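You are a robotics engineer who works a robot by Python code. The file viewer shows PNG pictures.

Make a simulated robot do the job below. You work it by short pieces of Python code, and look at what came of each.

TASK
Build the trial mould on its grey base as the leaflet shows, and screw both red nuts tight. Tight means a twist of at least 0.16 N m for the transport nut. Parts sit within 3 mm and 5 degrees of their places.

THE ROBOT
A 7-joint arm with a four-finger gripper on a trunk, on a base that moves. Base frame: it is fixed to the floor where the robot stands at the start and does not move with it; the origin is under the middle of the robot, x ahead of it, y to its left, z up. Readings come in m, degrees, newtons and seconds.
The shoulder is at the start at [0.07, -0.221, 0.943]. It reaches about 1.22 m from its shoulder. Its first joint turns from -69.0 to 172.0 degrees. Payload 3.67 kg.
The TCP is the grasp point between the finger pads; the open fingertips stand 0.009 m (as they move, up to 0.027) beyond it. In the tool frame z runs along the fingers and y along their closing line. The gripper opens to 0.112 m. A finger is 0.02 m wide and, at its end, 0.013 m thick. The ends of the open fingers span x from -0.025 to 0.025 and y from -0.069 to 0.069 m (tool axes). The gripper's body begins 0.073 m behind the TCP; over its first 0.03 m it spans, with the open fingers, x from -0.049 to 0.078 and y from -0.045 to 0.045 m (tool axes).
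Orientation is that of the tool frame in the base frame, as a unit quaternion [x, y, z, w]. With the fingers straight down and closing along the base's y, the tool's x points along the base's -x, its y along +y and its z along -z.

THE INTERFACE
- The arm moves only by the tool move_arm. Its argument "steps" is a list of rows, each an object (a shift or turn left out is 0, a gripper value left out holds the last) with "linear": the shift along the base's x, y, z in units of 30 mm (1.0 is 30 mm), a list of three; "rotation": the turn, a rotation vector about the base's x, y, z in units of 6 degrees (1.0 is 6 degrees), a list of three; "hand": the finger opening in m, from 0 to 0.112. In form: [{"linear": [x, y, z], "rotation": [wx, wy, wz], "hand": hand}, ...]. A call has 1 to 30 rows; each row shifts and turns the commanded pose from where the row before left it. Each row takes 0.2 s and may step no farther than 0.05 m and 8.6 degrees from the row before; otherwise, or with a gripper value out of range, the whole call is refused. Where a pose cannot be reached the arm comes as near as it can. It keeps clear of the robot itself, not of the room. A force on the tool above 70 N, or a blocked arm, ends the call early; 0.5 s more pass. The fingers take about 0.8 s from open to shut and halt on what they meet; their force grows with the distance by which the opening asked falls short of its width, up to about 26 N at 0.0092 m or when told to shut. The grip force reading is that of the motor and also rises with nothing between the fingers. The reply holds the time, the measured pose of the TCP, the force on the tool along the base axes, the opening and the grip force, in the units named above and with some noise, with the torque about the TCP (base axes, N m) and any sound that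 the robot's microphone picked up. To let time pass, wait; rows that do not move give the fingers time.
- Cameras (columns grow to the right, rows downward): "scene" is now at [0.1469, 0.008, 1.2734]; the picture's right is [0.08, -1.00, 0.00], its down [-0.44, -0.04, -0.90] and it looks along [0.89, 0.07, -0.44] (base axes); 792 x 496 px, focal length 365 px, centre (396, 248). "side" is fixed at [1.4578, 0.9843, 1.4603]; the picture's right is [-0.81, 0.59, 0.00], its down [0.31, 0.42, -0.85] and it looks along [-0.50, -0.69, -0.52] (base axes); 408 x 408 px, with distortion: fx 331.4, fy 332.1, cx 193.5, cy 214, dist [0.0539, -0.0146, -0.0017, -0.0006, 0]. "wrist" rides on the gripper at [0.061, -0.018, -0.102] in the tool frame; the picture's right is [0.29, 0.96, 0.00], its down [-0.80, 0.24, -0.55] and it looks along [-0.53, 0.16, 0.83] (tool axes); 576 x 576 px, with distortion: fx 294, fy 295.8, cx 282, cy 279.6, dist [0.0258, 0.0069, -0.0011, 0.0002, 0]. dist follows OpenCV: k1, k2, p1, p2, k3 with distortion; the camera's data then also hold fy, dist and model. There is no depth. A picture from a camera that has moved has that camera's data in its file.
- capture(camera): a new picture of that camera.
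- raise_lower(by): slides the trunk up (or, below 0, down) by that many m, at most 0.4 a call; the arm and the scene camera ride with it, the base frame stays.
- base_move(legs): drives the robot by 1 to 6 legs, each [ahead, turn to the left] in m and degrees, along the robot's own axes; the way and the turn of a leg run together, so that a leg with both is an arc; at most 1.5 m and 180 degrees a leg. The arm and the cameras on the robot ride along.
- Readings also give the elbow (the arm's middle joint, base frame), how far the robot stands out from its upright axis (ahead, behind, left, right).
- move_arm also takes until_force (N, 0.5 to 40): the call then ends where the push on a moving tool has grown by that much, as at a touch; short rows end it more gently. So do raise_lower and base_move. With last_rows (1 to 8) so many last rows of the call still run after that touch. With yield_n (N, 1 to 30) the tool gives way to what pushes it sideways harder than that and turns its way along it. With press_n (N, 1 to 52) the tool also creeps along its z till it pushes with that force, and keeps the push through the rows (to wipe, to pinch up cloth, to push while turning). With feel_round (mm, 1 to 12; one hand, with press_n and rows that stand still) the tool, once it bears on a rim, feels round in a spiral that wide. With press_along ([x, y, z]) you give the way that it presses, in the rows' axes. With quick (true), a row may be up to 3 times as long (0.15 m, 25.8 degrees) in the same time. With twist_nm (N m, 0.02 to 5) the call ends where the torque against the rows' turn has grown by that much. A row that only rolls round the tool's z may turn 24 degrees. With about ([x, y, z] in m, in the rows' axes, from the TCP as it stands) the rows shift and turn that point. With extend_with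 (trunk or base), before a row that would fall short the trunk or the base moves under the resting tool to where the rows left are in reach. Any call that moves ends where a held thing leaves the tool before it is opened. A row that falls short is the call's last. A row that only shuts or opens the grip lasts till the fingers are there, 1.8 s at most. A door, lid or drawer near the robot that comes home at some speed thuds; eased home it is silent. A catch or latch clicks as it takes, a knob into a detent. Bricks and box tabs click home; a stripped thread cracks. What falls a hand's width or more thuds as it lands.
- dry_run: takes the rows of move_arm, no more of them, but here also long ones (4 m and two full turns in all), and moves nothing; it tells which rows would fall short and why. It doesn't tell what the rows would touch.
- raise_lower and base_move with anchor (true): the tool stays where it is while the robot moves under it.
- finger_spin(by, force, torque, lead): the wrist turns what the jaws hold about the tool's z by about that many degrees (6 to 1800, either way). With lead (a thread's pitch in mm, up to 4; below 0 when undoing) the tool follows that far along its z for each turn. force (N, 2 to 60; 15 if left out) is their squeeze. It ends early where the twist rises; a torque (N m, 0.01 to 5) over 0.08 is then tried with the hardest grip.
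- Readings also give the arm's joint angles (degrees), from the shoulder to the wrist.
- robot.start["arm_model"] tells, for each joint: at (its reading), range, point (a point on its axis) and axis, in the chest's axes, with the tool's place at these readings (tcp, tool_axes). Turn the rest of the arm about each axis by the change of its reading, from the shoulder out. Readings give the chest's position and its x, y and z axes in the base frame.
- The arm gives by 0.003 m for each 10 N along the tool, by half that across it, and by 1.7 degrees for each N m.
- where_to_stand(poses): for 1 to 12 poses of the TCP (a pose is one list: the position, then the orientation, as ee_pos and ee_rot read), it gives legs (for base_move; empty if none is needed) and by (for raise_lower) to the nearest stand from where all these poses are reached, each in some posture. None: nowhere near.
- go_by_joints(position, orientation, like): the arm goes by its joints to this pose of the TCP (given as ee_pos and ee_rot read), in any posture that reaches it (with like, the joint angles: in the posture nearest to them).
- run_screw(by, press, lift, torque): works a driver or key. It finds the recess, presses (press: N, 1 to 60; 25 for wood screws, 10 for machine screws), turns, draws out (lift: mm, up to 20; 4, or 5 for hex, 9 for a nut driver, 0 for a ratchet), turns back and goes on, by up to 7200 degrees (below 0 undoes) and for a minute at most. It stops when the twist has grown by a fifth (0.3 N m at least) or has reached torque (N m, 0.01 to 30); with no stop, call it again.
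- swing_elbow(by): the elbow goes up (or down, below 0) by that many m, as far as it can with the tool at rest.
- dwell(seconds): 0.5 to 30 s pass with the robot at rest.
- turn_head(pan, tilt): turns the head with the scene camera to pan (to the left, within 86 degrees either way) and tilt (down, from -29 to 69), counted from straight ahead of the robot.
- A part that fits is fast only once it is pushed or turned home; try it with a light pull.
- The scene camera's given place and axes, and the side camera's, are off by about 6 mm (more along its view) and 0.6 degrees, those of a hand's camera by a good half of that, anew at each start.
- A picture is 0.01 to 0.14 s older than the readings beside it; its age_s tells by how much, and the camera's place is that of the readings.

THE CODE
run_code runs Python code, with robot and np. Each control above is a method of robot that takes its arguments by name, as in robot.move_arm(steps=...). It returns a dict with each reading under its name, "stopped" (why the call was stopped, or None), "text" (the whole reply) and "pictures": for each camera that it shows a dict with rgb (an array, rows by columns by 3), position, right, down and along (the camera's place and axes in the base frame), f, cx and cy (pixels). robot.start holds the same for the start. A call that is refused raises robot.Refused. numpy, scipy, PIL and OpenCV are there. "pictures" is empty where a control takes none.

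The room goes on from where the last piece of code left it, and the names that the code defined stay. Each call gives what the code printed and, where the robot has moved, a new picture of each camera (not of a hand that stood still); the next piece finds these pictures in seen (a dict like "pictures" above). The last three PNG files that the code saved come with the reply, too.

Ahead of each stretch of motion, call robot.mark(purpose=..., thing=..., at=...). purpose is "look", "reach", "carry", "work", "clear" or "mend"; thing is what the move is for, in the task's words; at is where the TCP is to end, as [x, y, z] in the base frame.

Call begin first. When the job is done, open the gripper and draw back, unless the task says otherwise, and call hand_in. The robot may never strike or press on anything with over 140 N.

Request:
begin()

```text
The code runs in /workdir/runs/start0.
time_s: 0.0
ee_pos: [0.2698, 0.348, 1.1869]
ee_rot: [0.0, 1.0, 0.0, 0.0]
ft_force: [-1.1, 0.3, 0.3]
wrist_torque: [-0.01, 0.0, -0.02]
opening: 0.1121
gripper_force: 0.1
joint angles: [130.4, -11.8, 115.8, 89.5, 130.4, 102.5, -64.8]
elbow: [0.4422, -0.0841, 1.2815]
trunk travel left (down, up): [-0.391, 0.449]
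robot x, y, heading: [-0.002, -0.0007, -0.4]
stands out: [0.539, 0.28, 0.426, 0.301]
chest position: [-0.0001, 0.0001, 0.9429]
chest axes: [[1.0, 0.0, -0.0001], [0.0, 1.0, 0.0], [0.0001, 0.0, 1.0]]
head pan, tilt: [4.8, 26.1]
at 0 s; pictures: scene, wrist, side
```

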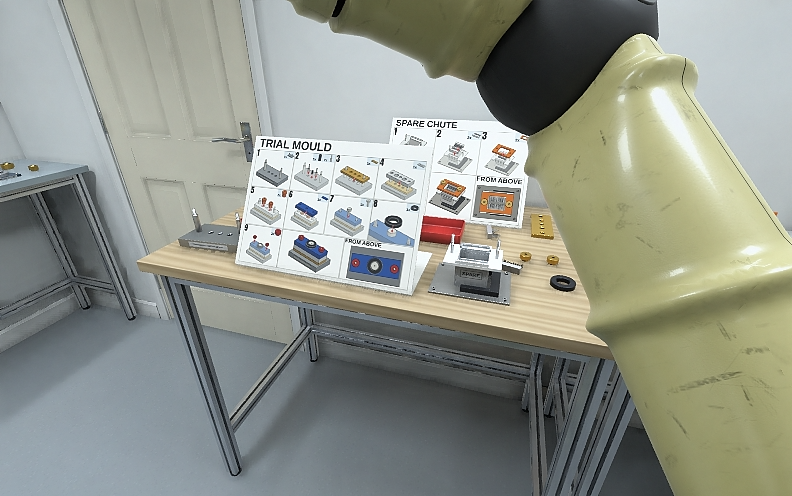

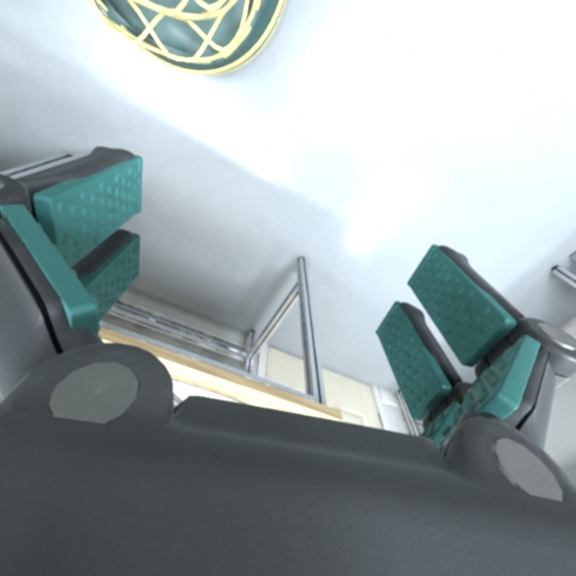

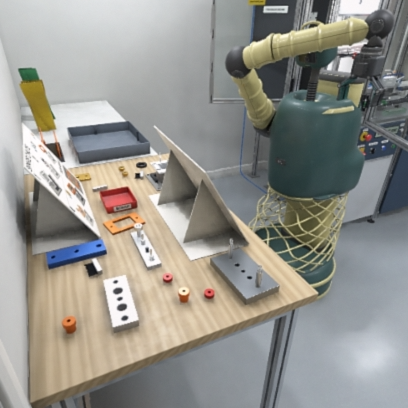

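```python
from PIL import Image
import cv2, json
print({k:v for k,v in robot.start.items() if k not in ('pictures','text')})
P=robot.start['pictures']
for k,v in P.items(): print(k,{a:b for a,b in v.items() if a!='rgb'})
def crop(p,box,s,name):
    im=Image.fromarray(p['rgb'] if isinstance(p,dict) else p).crop(box)
    im=im.resize((int(im.width*s),int(im.height*s)),Image.LANCZOS); im.save(name)
crop(P['scene'],(225,125,445,305),6,'a.png')
crop(P['side'],(0,130,330,370),4,'b.png')
crop(P['scene'],(380,100,620,320),5,'c.png')
```

```text
{'stopped': None, 'time_s': 0.0, 'ee_pos': [0.2698, 0.348, 1.1869], 'ee_rot': [0.0, 1.0, 0.0, 0.0], 'ft_force': [-1.1, 0.3, 0.3], 'wrist_torque': [-0.01, 0.0, -0.02], 'opening': 0.1121, 'gripper_force': 0.1, 'joint angles': [130.4, -11.8, 115.8, 89.5, 130.4, 102.5, -64.8], 'elbow': [0.4422, -0.0841, 1.2815], 'trunk travel left (down, up)': [-0.391, 0.449], 'robot x, y, heading': [-0.002, -0.0007, -0.4], 'stands out': [0.539, 0.28, 0.426, 0.301], 'chest position': [-0.0001, 0.0001, 0.9429], 'chest axes': [[1.0, 0.0, -0.0001], [0.0, 1.0, 0.0], [0.0001, 0.0, 1.0]], 'head pan, tilt': [4.8, 26.1], 'arm_model': {'at': [130.44, -11.76, 115.76, 89.54, 130.45, 102.52, -64.79], 'range': [[-66.0, 170.0], [-23.0, 147.0], [-147.0, 147.0], [2.0, 144.0], [-164.0, 164.0], [-115.0, 115.0], [-172.0, 172.0]], 'point': [[0.0699, -0.1362, 0.0001], [0.0699, -0.2215, 0.0001], [0.1861, -0.1897, 0.0992], [0.4419, -0.0833, 0.3381], [0.4054, 0.0596, 0.3946], [0.2697, 0.3479, 0.4653], [0.2697, 0.3479, 0.4103]], 'axis': [[0.0, -1.0, 0.0], [0.6487, 0.0, -0.761], [0.745, 0.2038, 0.6351], [-0.5168, -0.4256, 0.7428], [-0.4157, 0.8833, 0.2168], [-0.9048, -0.4258, -0.0002], [0.0001, 0.0001, -1.0]], 'slides': [False, False, False, False, False, False, False], 'tcp': [0.2697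, 0.3479, 0.2438], 'tool_axes': [[-1.0, 0.0001, -0.0001], [0.0001, 1.0, 0.0001], [0.0001, 0.0001, -1.0]]}}
scene {'position': array([0.1469, 0.008 , 1.2734]), 'right': array([ 0.0829, -0.9966,  0.    ]), 'down': array([-0.4392, -0.0365, -0.8976]), 'along': array([ 0.8946,  0.0744, -0.4407]), 'f': 365.3, 'cx': 396.0, 'cy': 248.0, 'age_s': 0.04}
wrist {'position': array([0.2101, 0.3301, 1.2887]), 'right': array([-2.897e-01,  9.571e-01, -6.000e-04]), 'down': array([0.7967, 0.2414, 0.5541]), 'along': array([ 0.5304,  0.16  , -0.8325]), 'f': 294.0, 'cx': 282.0, 'cy': 279.6, 'fy': 295.8, 'dist': array([ 0.0258,  0.0069, -0.0011,  0.0002,  0.    ]), 'model': 'radial', 'age_s': 0.029}
side {'position': array([1.4578, 0.9843, 1.4603]), 'right': array([-0.8079,  0.5894,  0.    ]), 'down': array([ 0.3074,  0.4214, -0.8532]), 'along': array([-0.5029, -0.6893, -0.5216]), 'f': 331.4, 'cx': 193.5, 'cy': 214.0, 'fy': 332.1, 'dist': array([ 0.0539, -0.0146, -0.0017, -0.0006,  0.    ]), 'model': 'radial', 'age_s': 0.052}
at 0 s; pictures: a.png, b.png, c.png
```

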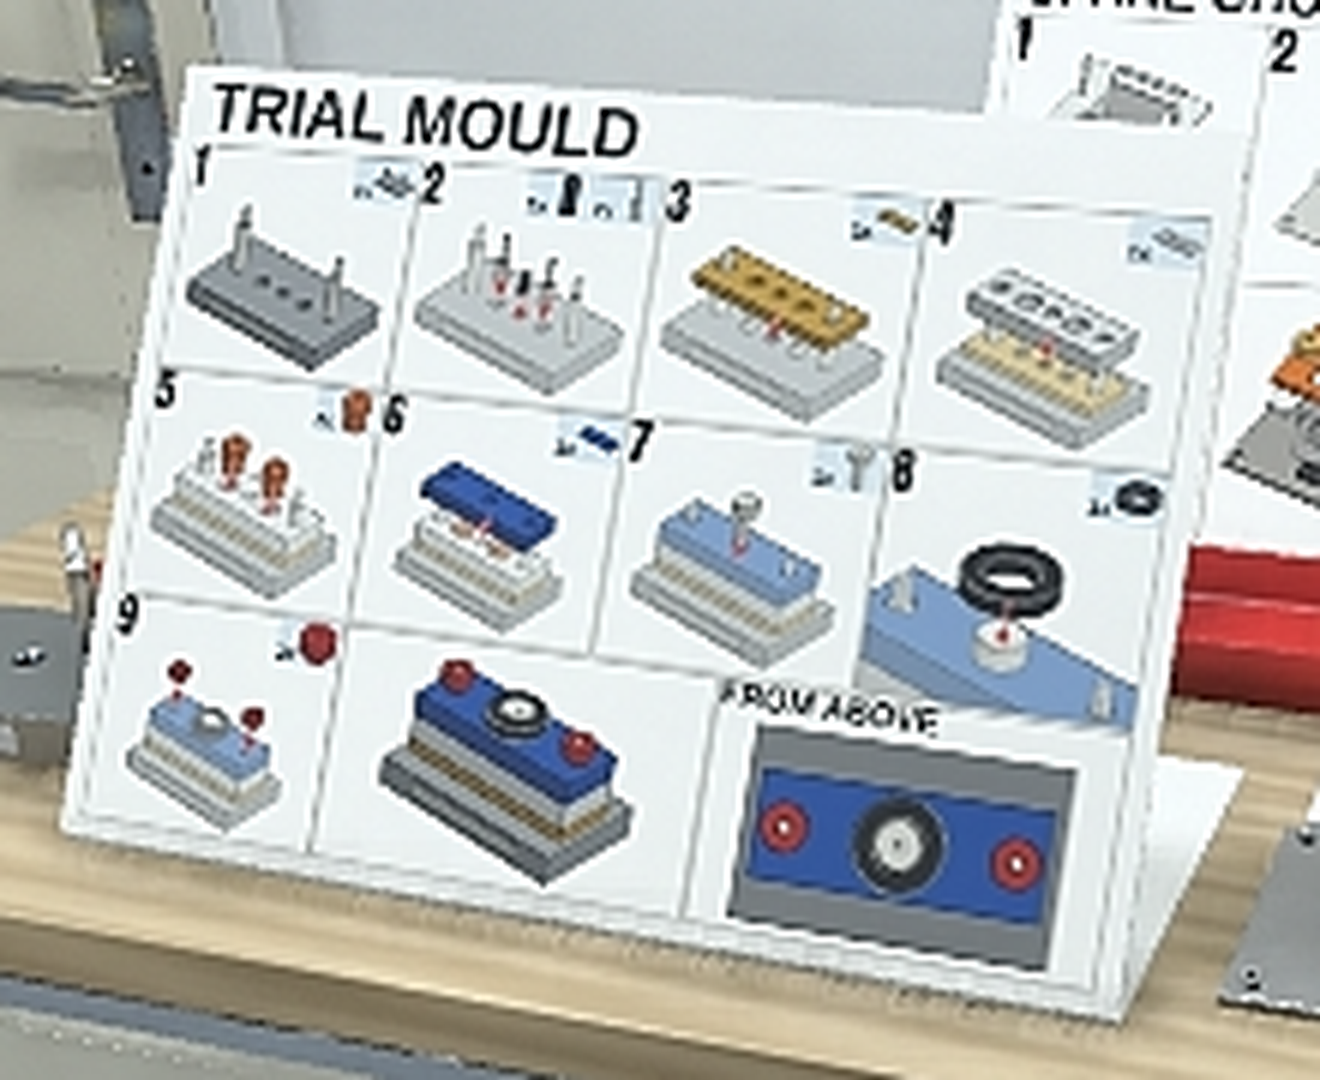

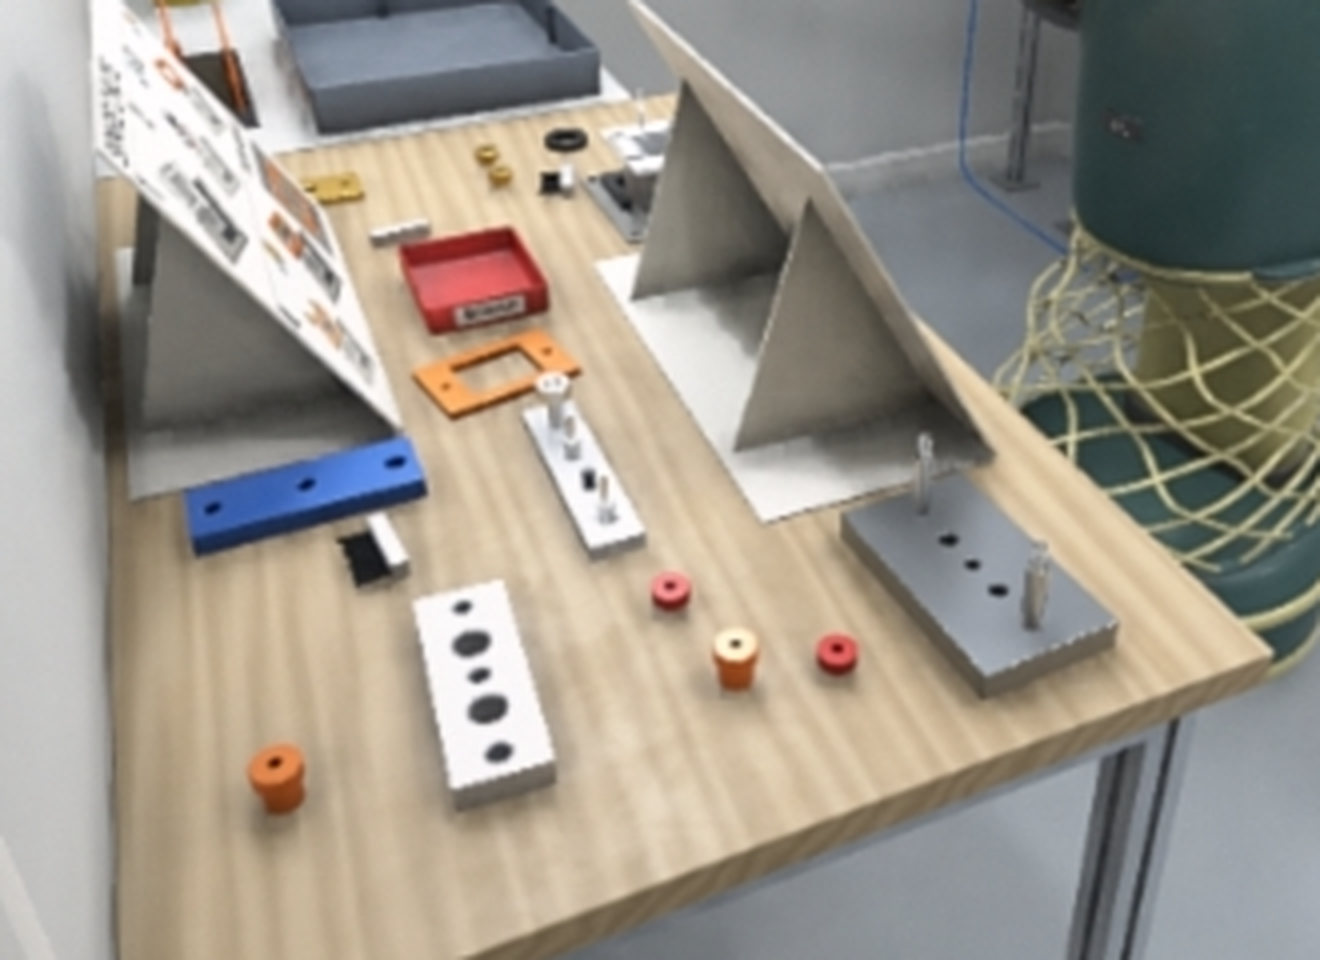

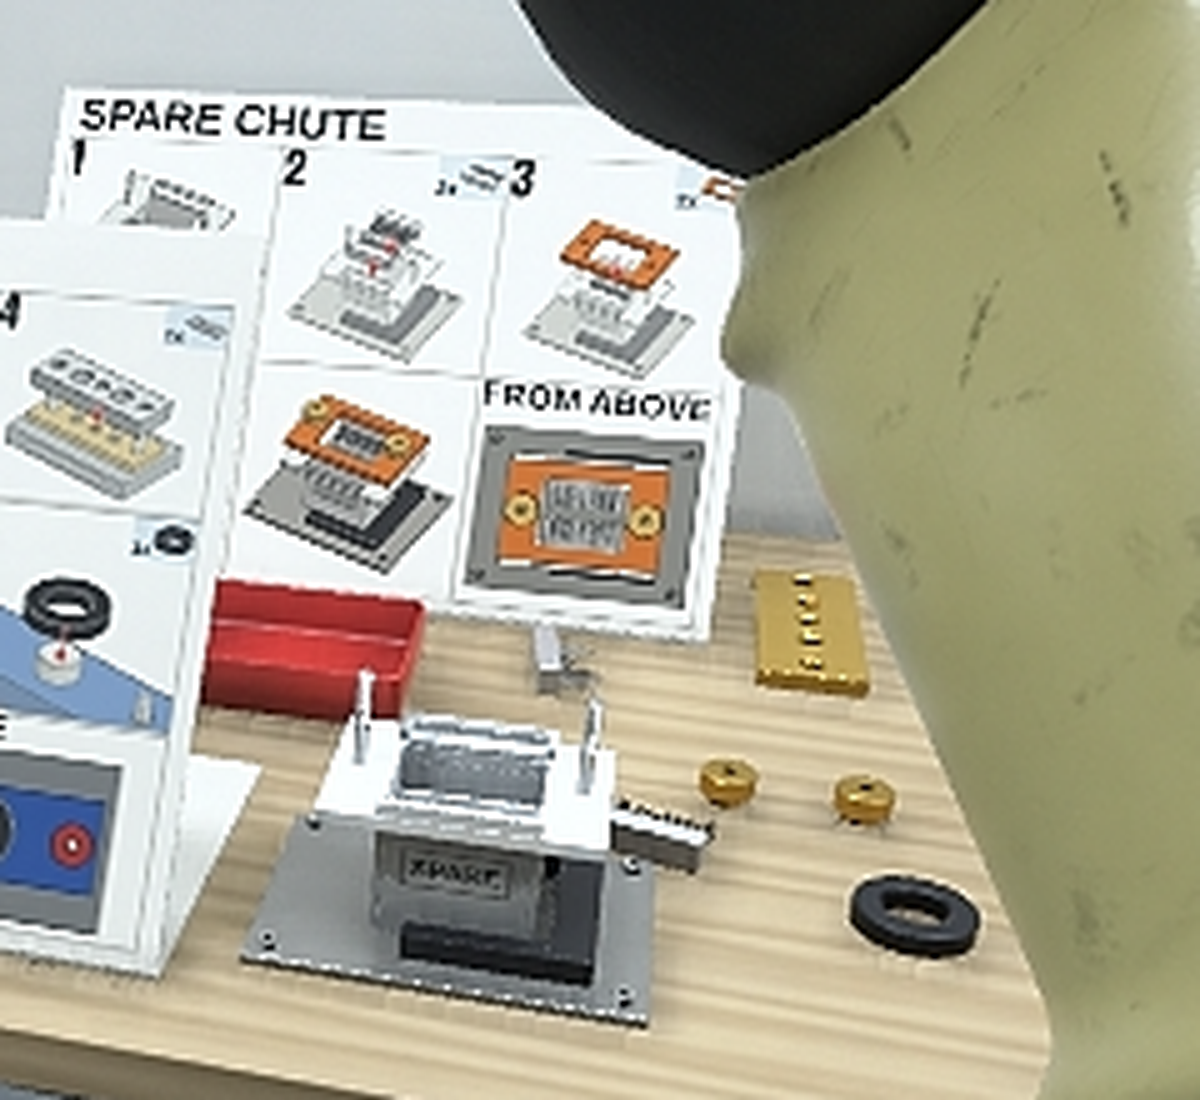

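```python
from scipy.spatial.transform import Rotation as R
from scipy.optimize import least_squares
np.set_printoptions(precision=4,suppress=True,linewidth=160)
def KD(p):
    K=np.array([[p['f'],0,p['cx']],[0,p.get('fy',p['f']),p['cy']],[0,0,1.]])
    D=np.array(p.get('dist',np.zeros(5)),float)
    return K,D
def camR(p):
    M=np.array([p['right'],p['down'],p['along']],float).T
    u,s,vt=np.linalg.svd(M); return u@vt
def ray(p,uv):
    K,D=KD(p)
    n=cv2.undistortPoints(np.array([[uv]],float),K,D)[0,0]
    d=camR(p)@np.array([n[0],n[1],1.]); return np.array(p['position'],float),d/np.linalg.norm(d)
def onz(p,uv,z):
    o,d=ray(p,uv); return o+d*(z-o[2])/d[2]
def proj(p,X):
    X=np.atleast_2d(np.array(X,float)); K,D=KD(p)
    c=(X-np.array(p['position']))@camR(p)
    return cv2.projectPoints(c,np.zeros(3),np.zeros(3),K,D)[0][:,0]
def tri(obs):
    A=np.zeros((3,3));b=np.zeros(3);rs=[]
    for p,uv in obs:
        o,d=ray(p,uv);M=np.eye(3)-np.outer(d,d);A+=M;b+=M@o;rs.append((o,M))
    X=np.linalg.solve(A,b)
    return X,[round(float(np.linalg.norm(M@(X-o))),4) for o,M in rs]
S0=P['scene'];D0=P['side']
print('corner',tri([(S0,(139,262)),(D0,(318,293.5))]))
print('ring',tri([(S0,(380+915/5,100+905/5)),(D0,(566/4,130+137/4))]))
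print('nutA',tri([(S0,(380+728/5,100+772/5)),(D0,(500/4,130+172/4))]))
print('nutB',tri([(S0,(380+864/5,100+788/5)),(D0,(487/4,130+151/4))]))
crop(S0,(130,190,260,290),9,'a.png')
# averaged
def avg(cam,n=8):
    ims=[robot.capture(camera=cam)['pictures'][cam] for i in range(n)]
    p=dict(ims[-1]); p['rgb']=np.mean([i['rgb'].astype(float) for i in ims],0).round().astype(np.uint8); return p
S0a=avg('scene');D0a=avg('side')
crop(S0a,(250,145,340,235),13,'b.png')
crop(D0a,(110,205,290,315),7,'c.png')
```

```text
corner (array([0.8554, 0.6787, 0.8625]), [0.001, 0.001])
ring (array([ 0.8259, -0.2828,  0.8728]), [0.0039, 0.0039])
nutA (array([ 0.9327, -0.2301,  0.878 ]), [0.0042, 0.0042])
nutB (array([ 0.9196, -0.2882,  0.8784]), [0.0046, 0.0046])
at 0 s; pictures: a.png, b.png, c.png
```

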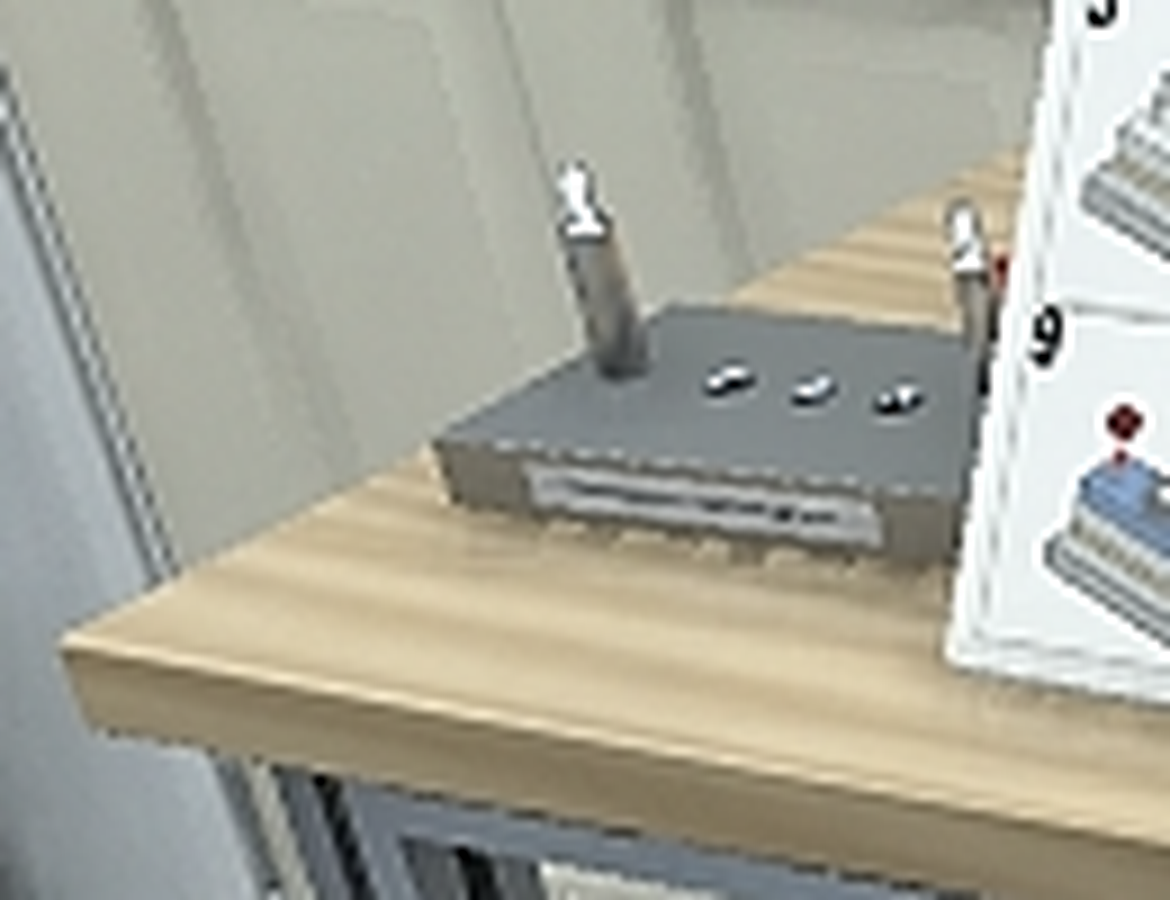

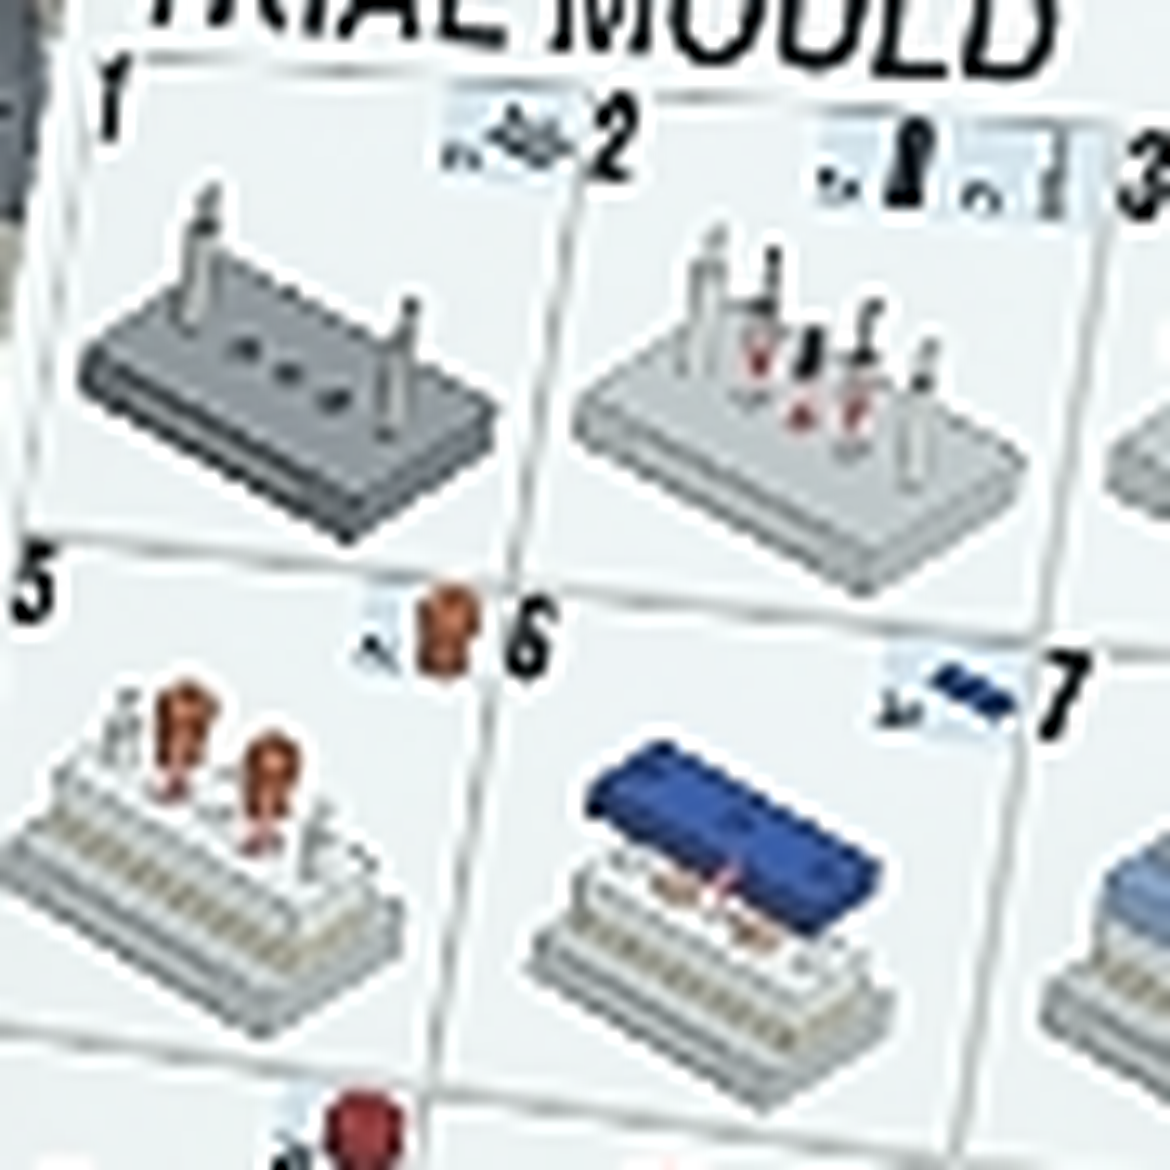

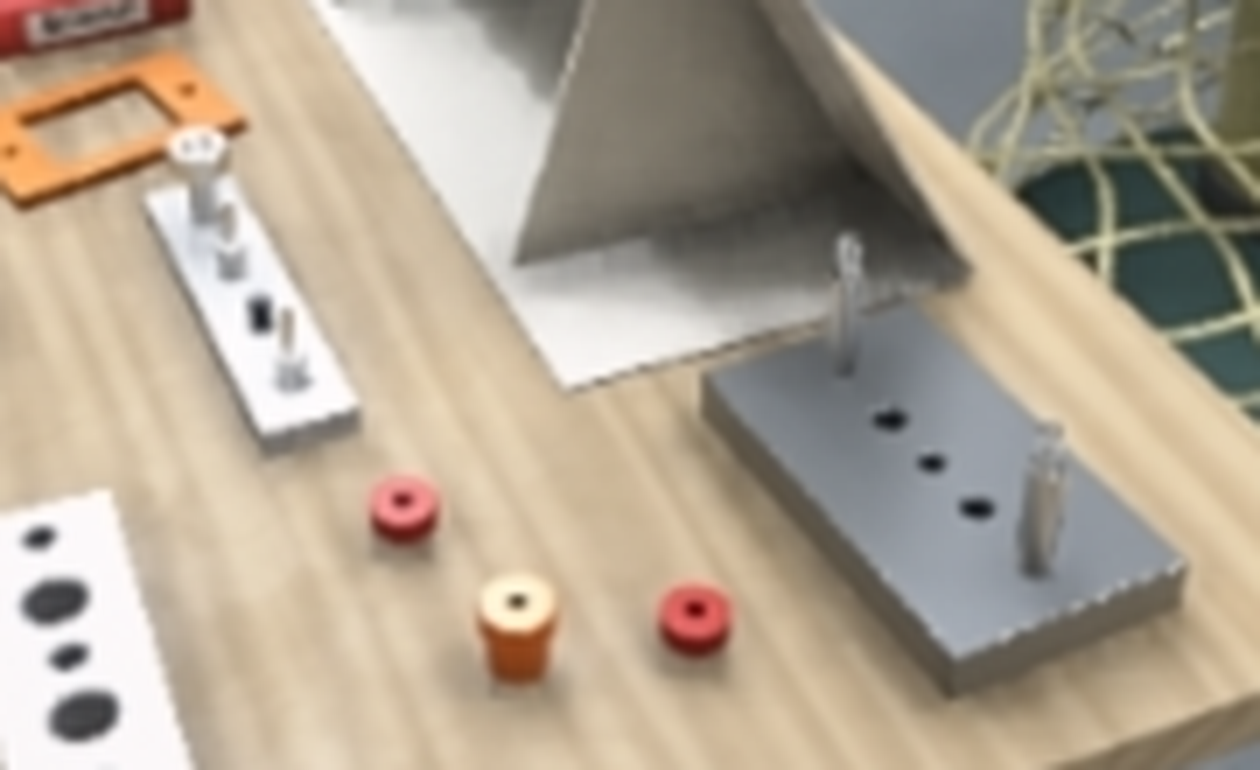

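```python
ZT=0.862
def topmap(p,z,x0,x1,y0,y1,res,name,grid=0.05):
    xs=np.arange(x1,x0,-res);ys=np.arange(y1,y0,-res)
    X,Y=np.meshgrid(xs,ys,indexing='ij')
    pts=np.stack([X.ravel(),Y.ravel(),np.full(X.size,z)],1)
    c=(pts-np.array(p['position']))@camR(p); K,D=KD(p)
    x=c[:,0]/c[:,2];y=c[:,1]/c[:,2];r2=x*x+y*y
    k=1+D[0]*r2+D[1]*r2*r2
    u=K[0,0]*(x*k+2*D[2]*x*y+D[3]*(r2+2*x*x))+K[0,2]; v=K[1,1]*(y*k+D[2]*(r2+2*y*y)+2*D[3]*x*y)+K[1,2]
    bad=(c[:,2]<=0)|(r2>3); u[bad]=-9;v[bad]=-9
    im=cv2.remap(p['rgb'],u.reshape(X.shape).astype(np.float32),v.reshape(X.shape).astype(np.float32),cv2.INTER_CUBIC)
    if grid:
        ov=im.copy()
        for gx in np.arange(np.ceil(x0/grid)*grid,x1,grid):
            r=int(round((x1-gx)/res)); cv2.line(ov,(0,r),(im.shape[1],r),(0,255,255),1); 
        for gy in np.arange(np.ceil(y0/grid)*grid,y1,grid):
            cc=int(round((y1-gy)/res)); cv2.line(ov,(cc,0),(cc,im.shape[0]),(0,255,255),1)
        im=cv2.addWeighted(im,0.7,ov,0.3,0)
        for gx in np.arange(np.ceil(x0/grid)*grid,x1,grid):
            cv2.putText(im,'%.3f'%gx,(0,int(round((x1-gx)/res))),0,0.4,(255,0,255),1)
        for gy in np.arange(np.ceil(y0/grid)*grid,y1,grid):
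            cv2.putText(im,'%.3f'%gy,(int(round((y1-gy)/res)),12),0,0.35,(255,0,255),1)
    if name: Image.fromarray(im).save(name)
    return im
topmap(D0a,ZT,0.55,1.55,-0.6,0.8,0.001,'a.png')
topmap(S0a,ZT,0.55,1.55,-0.6,0.8,0.001,'b.png')
print('leaflet TL',tri([(S0,(225+188/6,125+68/6)),(D0,(822/4,130+170/4))]))
print('leaflet TR',tri([(S0,(225+1252/6,125+132/6)),(D0,(154,125))]))
print('pillar thick top',tri([(S0,(130+572/9,190+170/9)),(D0,(110+1048/7,205+430/7))]))
print('pillar thin top',tri([(S0,(130+960/9,190+205/9)),(D0,(110+848/7,205+236/7))]))
print('mid hole',tri([(S0,(130+812/9,190+388/9)),(D0,(110+932/7,205+463/7))]))
Image.fromarray(D0a['rgb']).resize((1224,1224),Image.LANCZOS).save('c.png')
```

```text
leaflet TL (array([1.0036, 0.4096, 1.13  ]), [0.0008, 0.0008])
leaflet TR (array([ 0.9038, -0.0045,  1.1289]), [0.0025, 0.0025])
pillar thick top (array([0.9811, 0.5941, 0.9527]), [0.001, 0.001])
pillar thin top (array([0.962 , 0.4718, 0.9529]), [0.0, 0.0])
mid hole (array([0.9718, 0.5336, 0.8912]), [0.0004, 0.0004])
at 0 s; pictures: a.png, b.png, c.png
```

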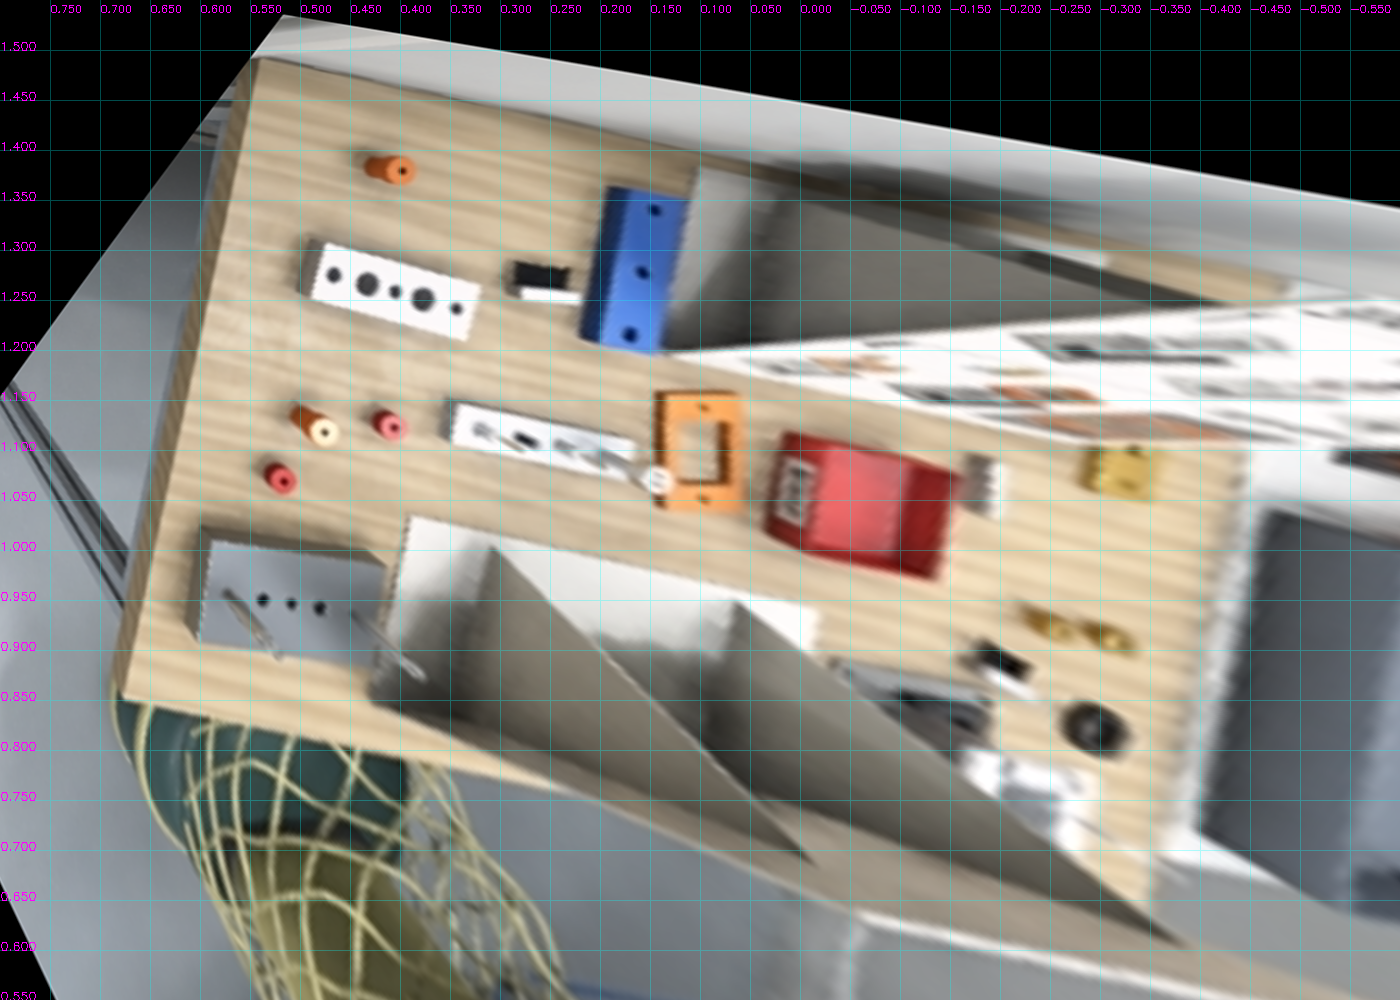

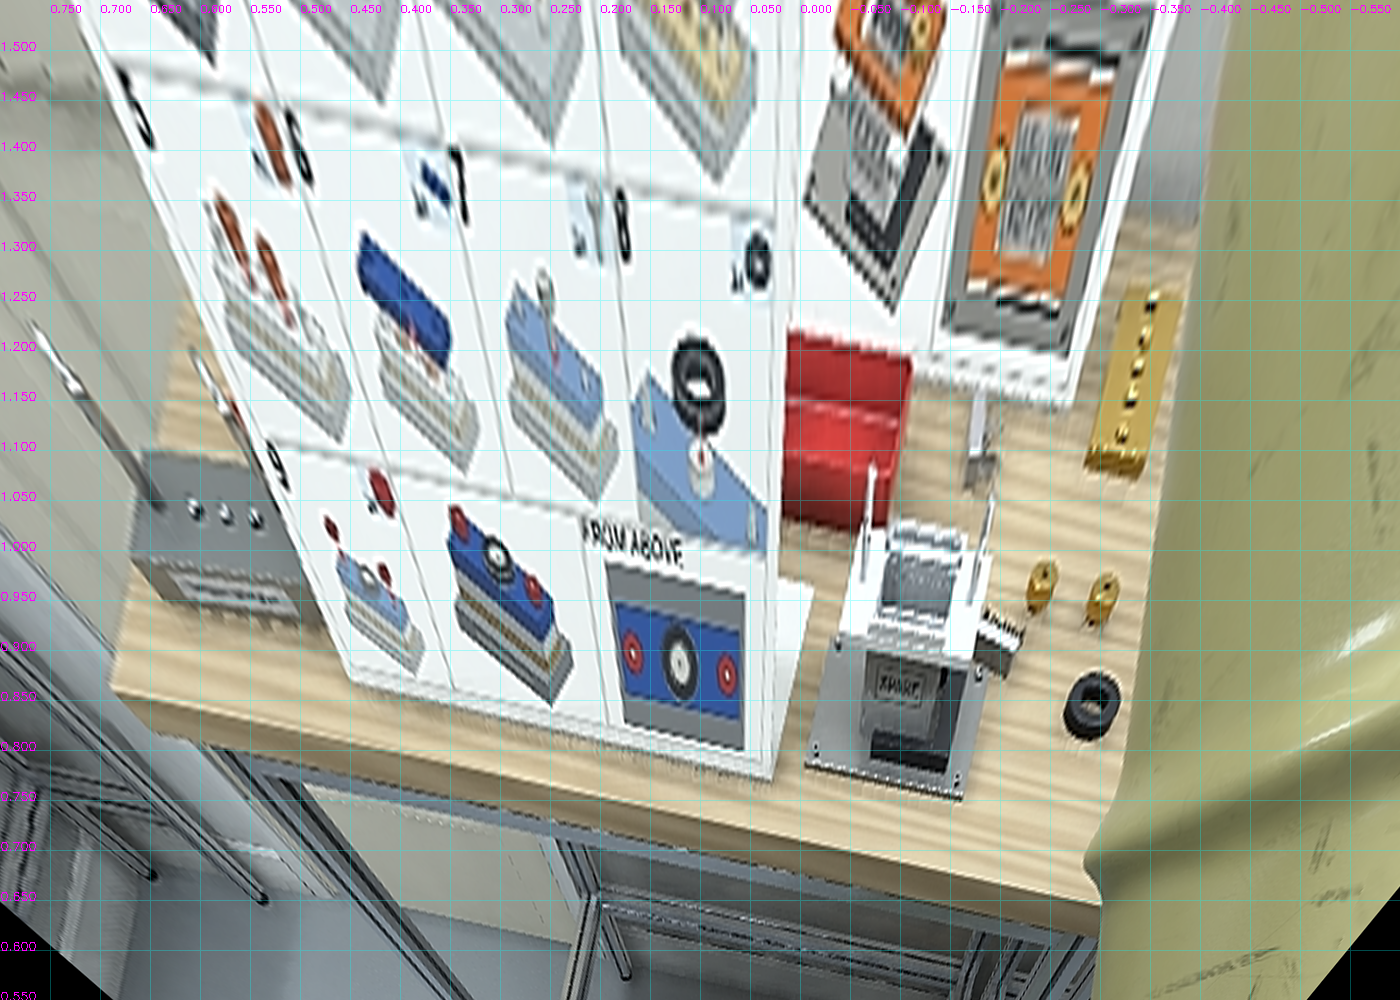

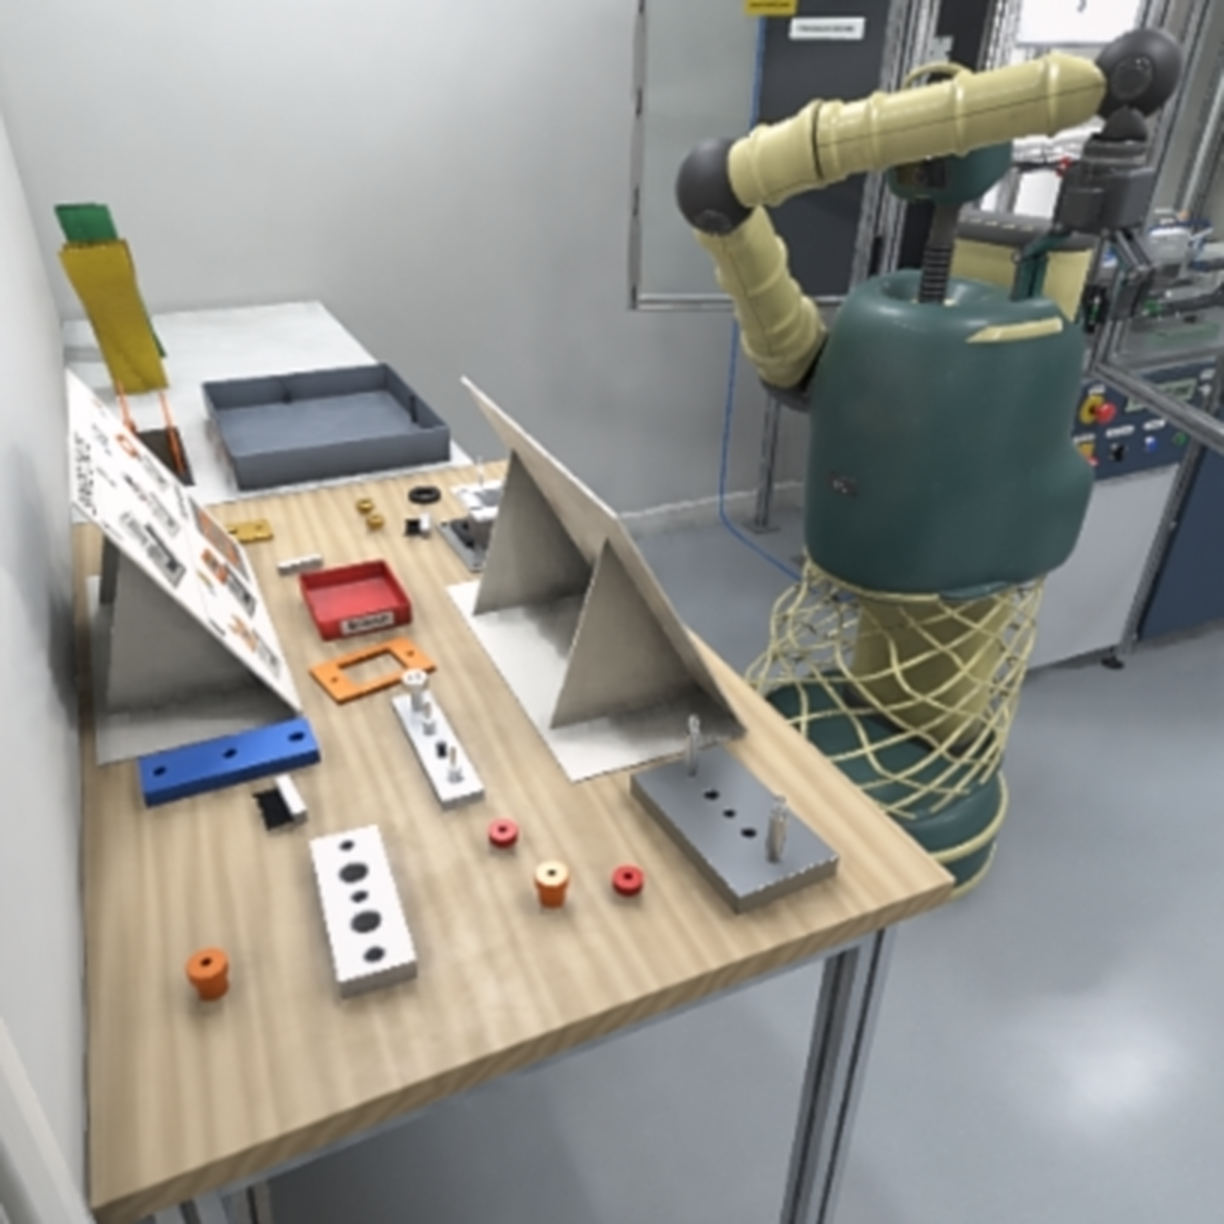

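```python
AM=robot.start['arm_model']
Q0=np.array(AM['at']);RNG=np.array(AM['range']);PT=np.array(AM['point']);AX=np.array(AM['axis']);AX/=np.linalg.norm(AX,axis=1)[:,None]
TCP0=np.array(AM['tcp']);TR0=np.array(AM['tool_axes']).T
def rod(a,t):
    K=np.array([[0,-a[2],a[1]],[a[2],0,-a[0]],[-a[1],a[0],0]]);return np.eye(3)+np.sin(t)*K+(1-np.cos(t))*K@K
def fk(q,ch=(np.zeros(3),np.eye(3))):
    Rm=ch[1].copy();t=np.array(ch[0],float);pts=[];axs=[]
    for i in range(7):
        pts.append(Rm@PT[i]+t);axs.append(Rm@AX[i])
        Ri=rod(AX[i],np.radians(q[i]-Q0[i]))
        t=t+Rm@(PT[i]-Ri@PT[i]);Rm=Rm@Ri
    return Rm@TCP0+t,Rm@TR0,np.array(pts),np.array(axs)
print(fk(np.zeros(7)))
def Rdown(a):
    # fingers down, tool x (camera side) pointing to base azimuth a (deg)
    a=np.radians(a);x=np.array([np.cos(a),np.sin(a),0]);z=np.array([0,0,-1.]);return np.array([x,np.cross(z,x),z]).T
def quat(M): return [float(v) for v in R.from_matrix(M).as_quat()]
poses=[([0.972,0.534,0.92],81),([1.125,0.33,0.90],81),([1.10,0.22,0.92],81),([1.15,-0.315,0.875],167),([1.27,0.425,0.875],77),([1.383,0.425,0.885],120),([1.285,0.185,0.875],168),([0.826,-0.283,0.875],167)]
print(robot.where_to_stand(poses=[list(p)+quat(Rdown(a)) for p,a in poses])['text'])
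print(robot.dry_run(steps=[{'linear':[10,-5,0]}]))
W0=avg('wrist');crop(W0,(0,120,576,480),2.4,'a.png')
crop(D0a,(330,0,408,140),8,'b.png')
```

```text
(array([ 0.0702, -0.2216, -1.2214]), array([[-1.    , -0.    ,  0.0001],
       [-0.    ,  1.    , -0.0002],
       [-0.0001, -0.0002, -1.    ]]), array([[ 0.0699, -0.1362,  0.0001],
       [ 0.0699, -0.2215,  0.0001],
       [ 0.07  , -0.2215, -0.1559],
       [ 0.0335, -0.2215, -0.5199],
       [ 0.0701, -0.2215, -0.6735],
       [ 0.0702, -0.2215, -0.9999],
       [ 0.0702, -0.2216, -1.0549]]), array([[ 0.    , -1.    ,  0.    ],
       [-1.    ,  0.    , -0.0001],
       [ 0.0001, -0.    , -1.    ],
       [ 0.0001,  1.    , -0.    ],
       [ 0.0001, -0.0001, -1.    ],
       [-0.    , -1.    ,  0.0001],
       [ 0.0001, -0.0002, -1.    ]]))
legs: [[0.0, 29.7], [0.6047, 0.0], [0.0, -14.7]]
by: 0.0
{'stopped': None, 'text': 'every row is in reach', 'every row is in reach': '', 'pictures': {}}
at 0 s; pictures: scene, wrist, side, a.png, b.png
```

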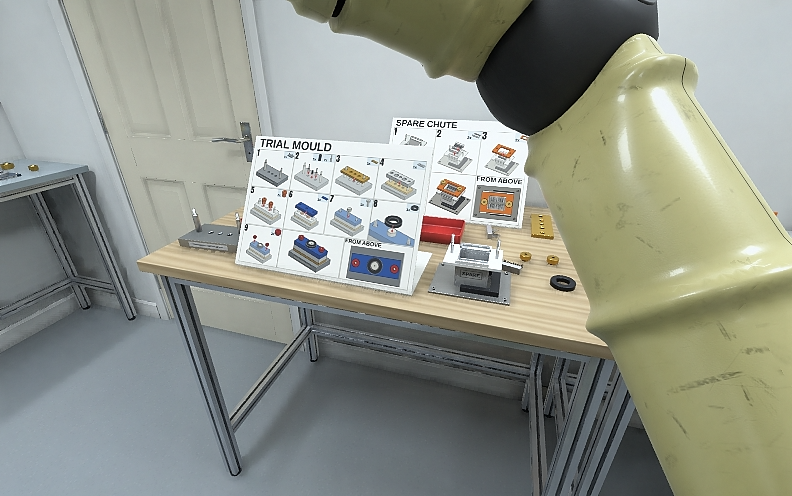

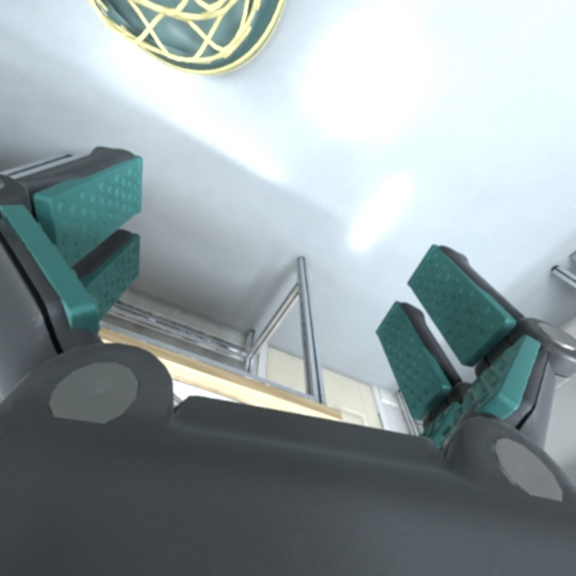

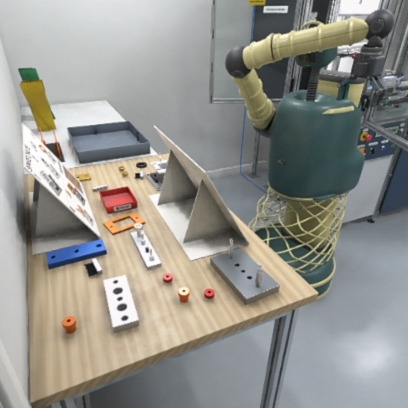

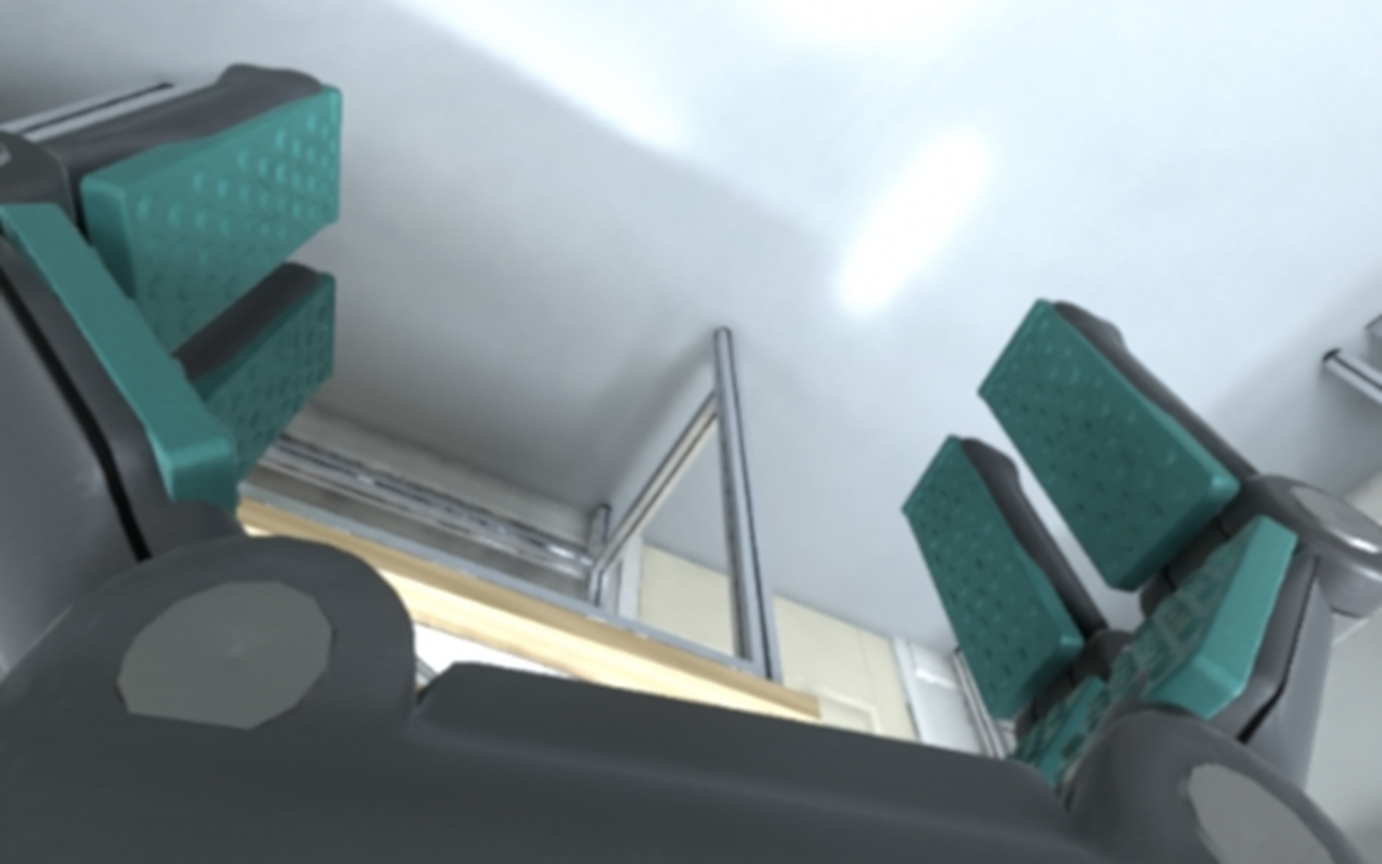

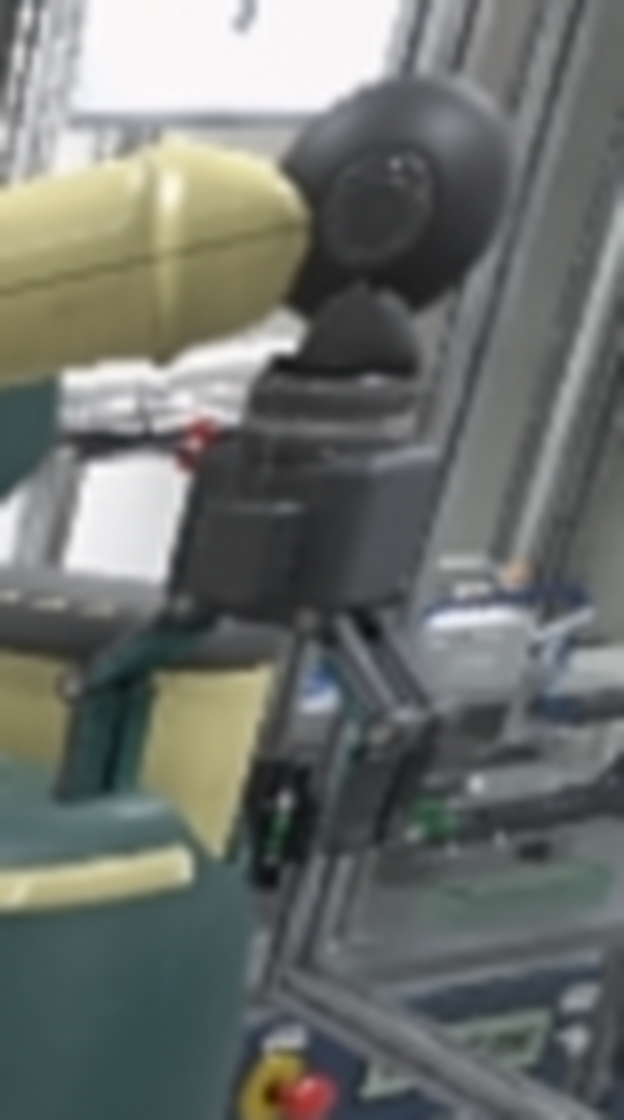

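```python
def toolcam(p,ee,rot):
    M=R.from_quat(rot).as_matrix();q=dict(p)
    q['position']=M.T@(np.array(p['position'])-np.array(ee))
    for k in('right','down','along'): q[k]=M.T@np.array(p[k])
    return q
WT=toolcam(P['wrist'],robot.start['ee_pos'],robot.start['ee_rot']);print({k:v for k,v in WT.items() if k!='rgb'})
def onplane(p,uv,n,d0):
    o,d=ray(p,uv);n=np.array(n,float);return o+d*(d0-o@n)/(d@n)
for uv,y in [((341,90),-.056),((339,218),-.056),((334,276),-.056),((332,376),-.056),((122,188),-.056),((1042,299),.056),((978,391),.056),((951,436),.056),((903,510),.056),((1220,487),.056),((1115,588),.056)]:
    print(uv,onplane(WT,(uv[0]/2.4-.5,120+uv[1]/2.4-.5),(0,1,0),y))
r=robot.capture(camera='wrist');print({k:v for k,v in r.items() if k!='pictures'})
# leaflets
L1=np.array([onz(S0,(235.5,263.5),ZT),onz(S0,(412,295.5),ZT),[0.9038,-0.0045,1.129],[1.0036,0.4096,1.13]]);print(L1, onz(D0,(248.5,244),ZT))
print('L2 TL',tri([(S0,(393,118)),(D0,(24,167))]),onz(S0,(521.5,228),ZT),onz(D0,(100.5,238),ZT))
print('legs',onz(S0,(234,474),0), 'other table', onz(S0,(131,319),0))
```

```text
{'position': array([ 0.0597, -0.0179, -0.1018]), 'right': array([0.2897, 0.9571, 0.0006]), 'down': array([-0.7967,  0.2414, -0.5541]), 'along': array([-0.5304,  0.16  ,  0.8325]), 'f': 294.0, 'cx': 282.0, 'cy': 279.6, 'fy': 295.8, 'dist': array([ 0.0258,  0.0069, -0.0011,  0.0002,  0.    ]), 'model': 'radial', 'age_s': 0.029}
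(341, 90) [ 0.0264 -0.056   0.0015]
(339, 218) [ 0.0074 -0.056   0.0021]
(334, 276) [-0.002  -0.056   0.0009]
(332, 376) [-0.022  -0.056   0.0015]
(122, 188) [ 0.0278 -0.056  -0.0437]
(1042, 299) [0.0255 0.056  0.0051]
(978, 391) [0.0056 0.056  0.006 ]
(951, 436) [-0.0048  0.056   0.0054]
(903, 510) [-0.0247  0.056   0.0053]
(1220, 487) [ 0.0254  0.056  -0.041 ]
(1115, 588) [ 0.0071  0.056  -0.0405]
{'stopped': None, 'text': 'taken', 'taken': ''}
[[ 0.8682  0.4468  0.862 ]
 [ 0.7676  0.0272  0.862 ]
 [ 0.9038 -0.0045  1.129 ]
 [ 1.0036  0.4096  1.13  ]] [0.8491 0.431  0.862 ]
L2 TL (array([1.3439, 0.1186, 1.1311]), [0.0044, 0.0044]) [ 1.1419 -0.2714  0.862 ] [1.1961 0.1393 0.862 ]
legs [0.8962 0.6392 0.    ] other table [1.6975 1.6438 0.    ]
at 0 s; pictures: none, as the robot has not moved
```

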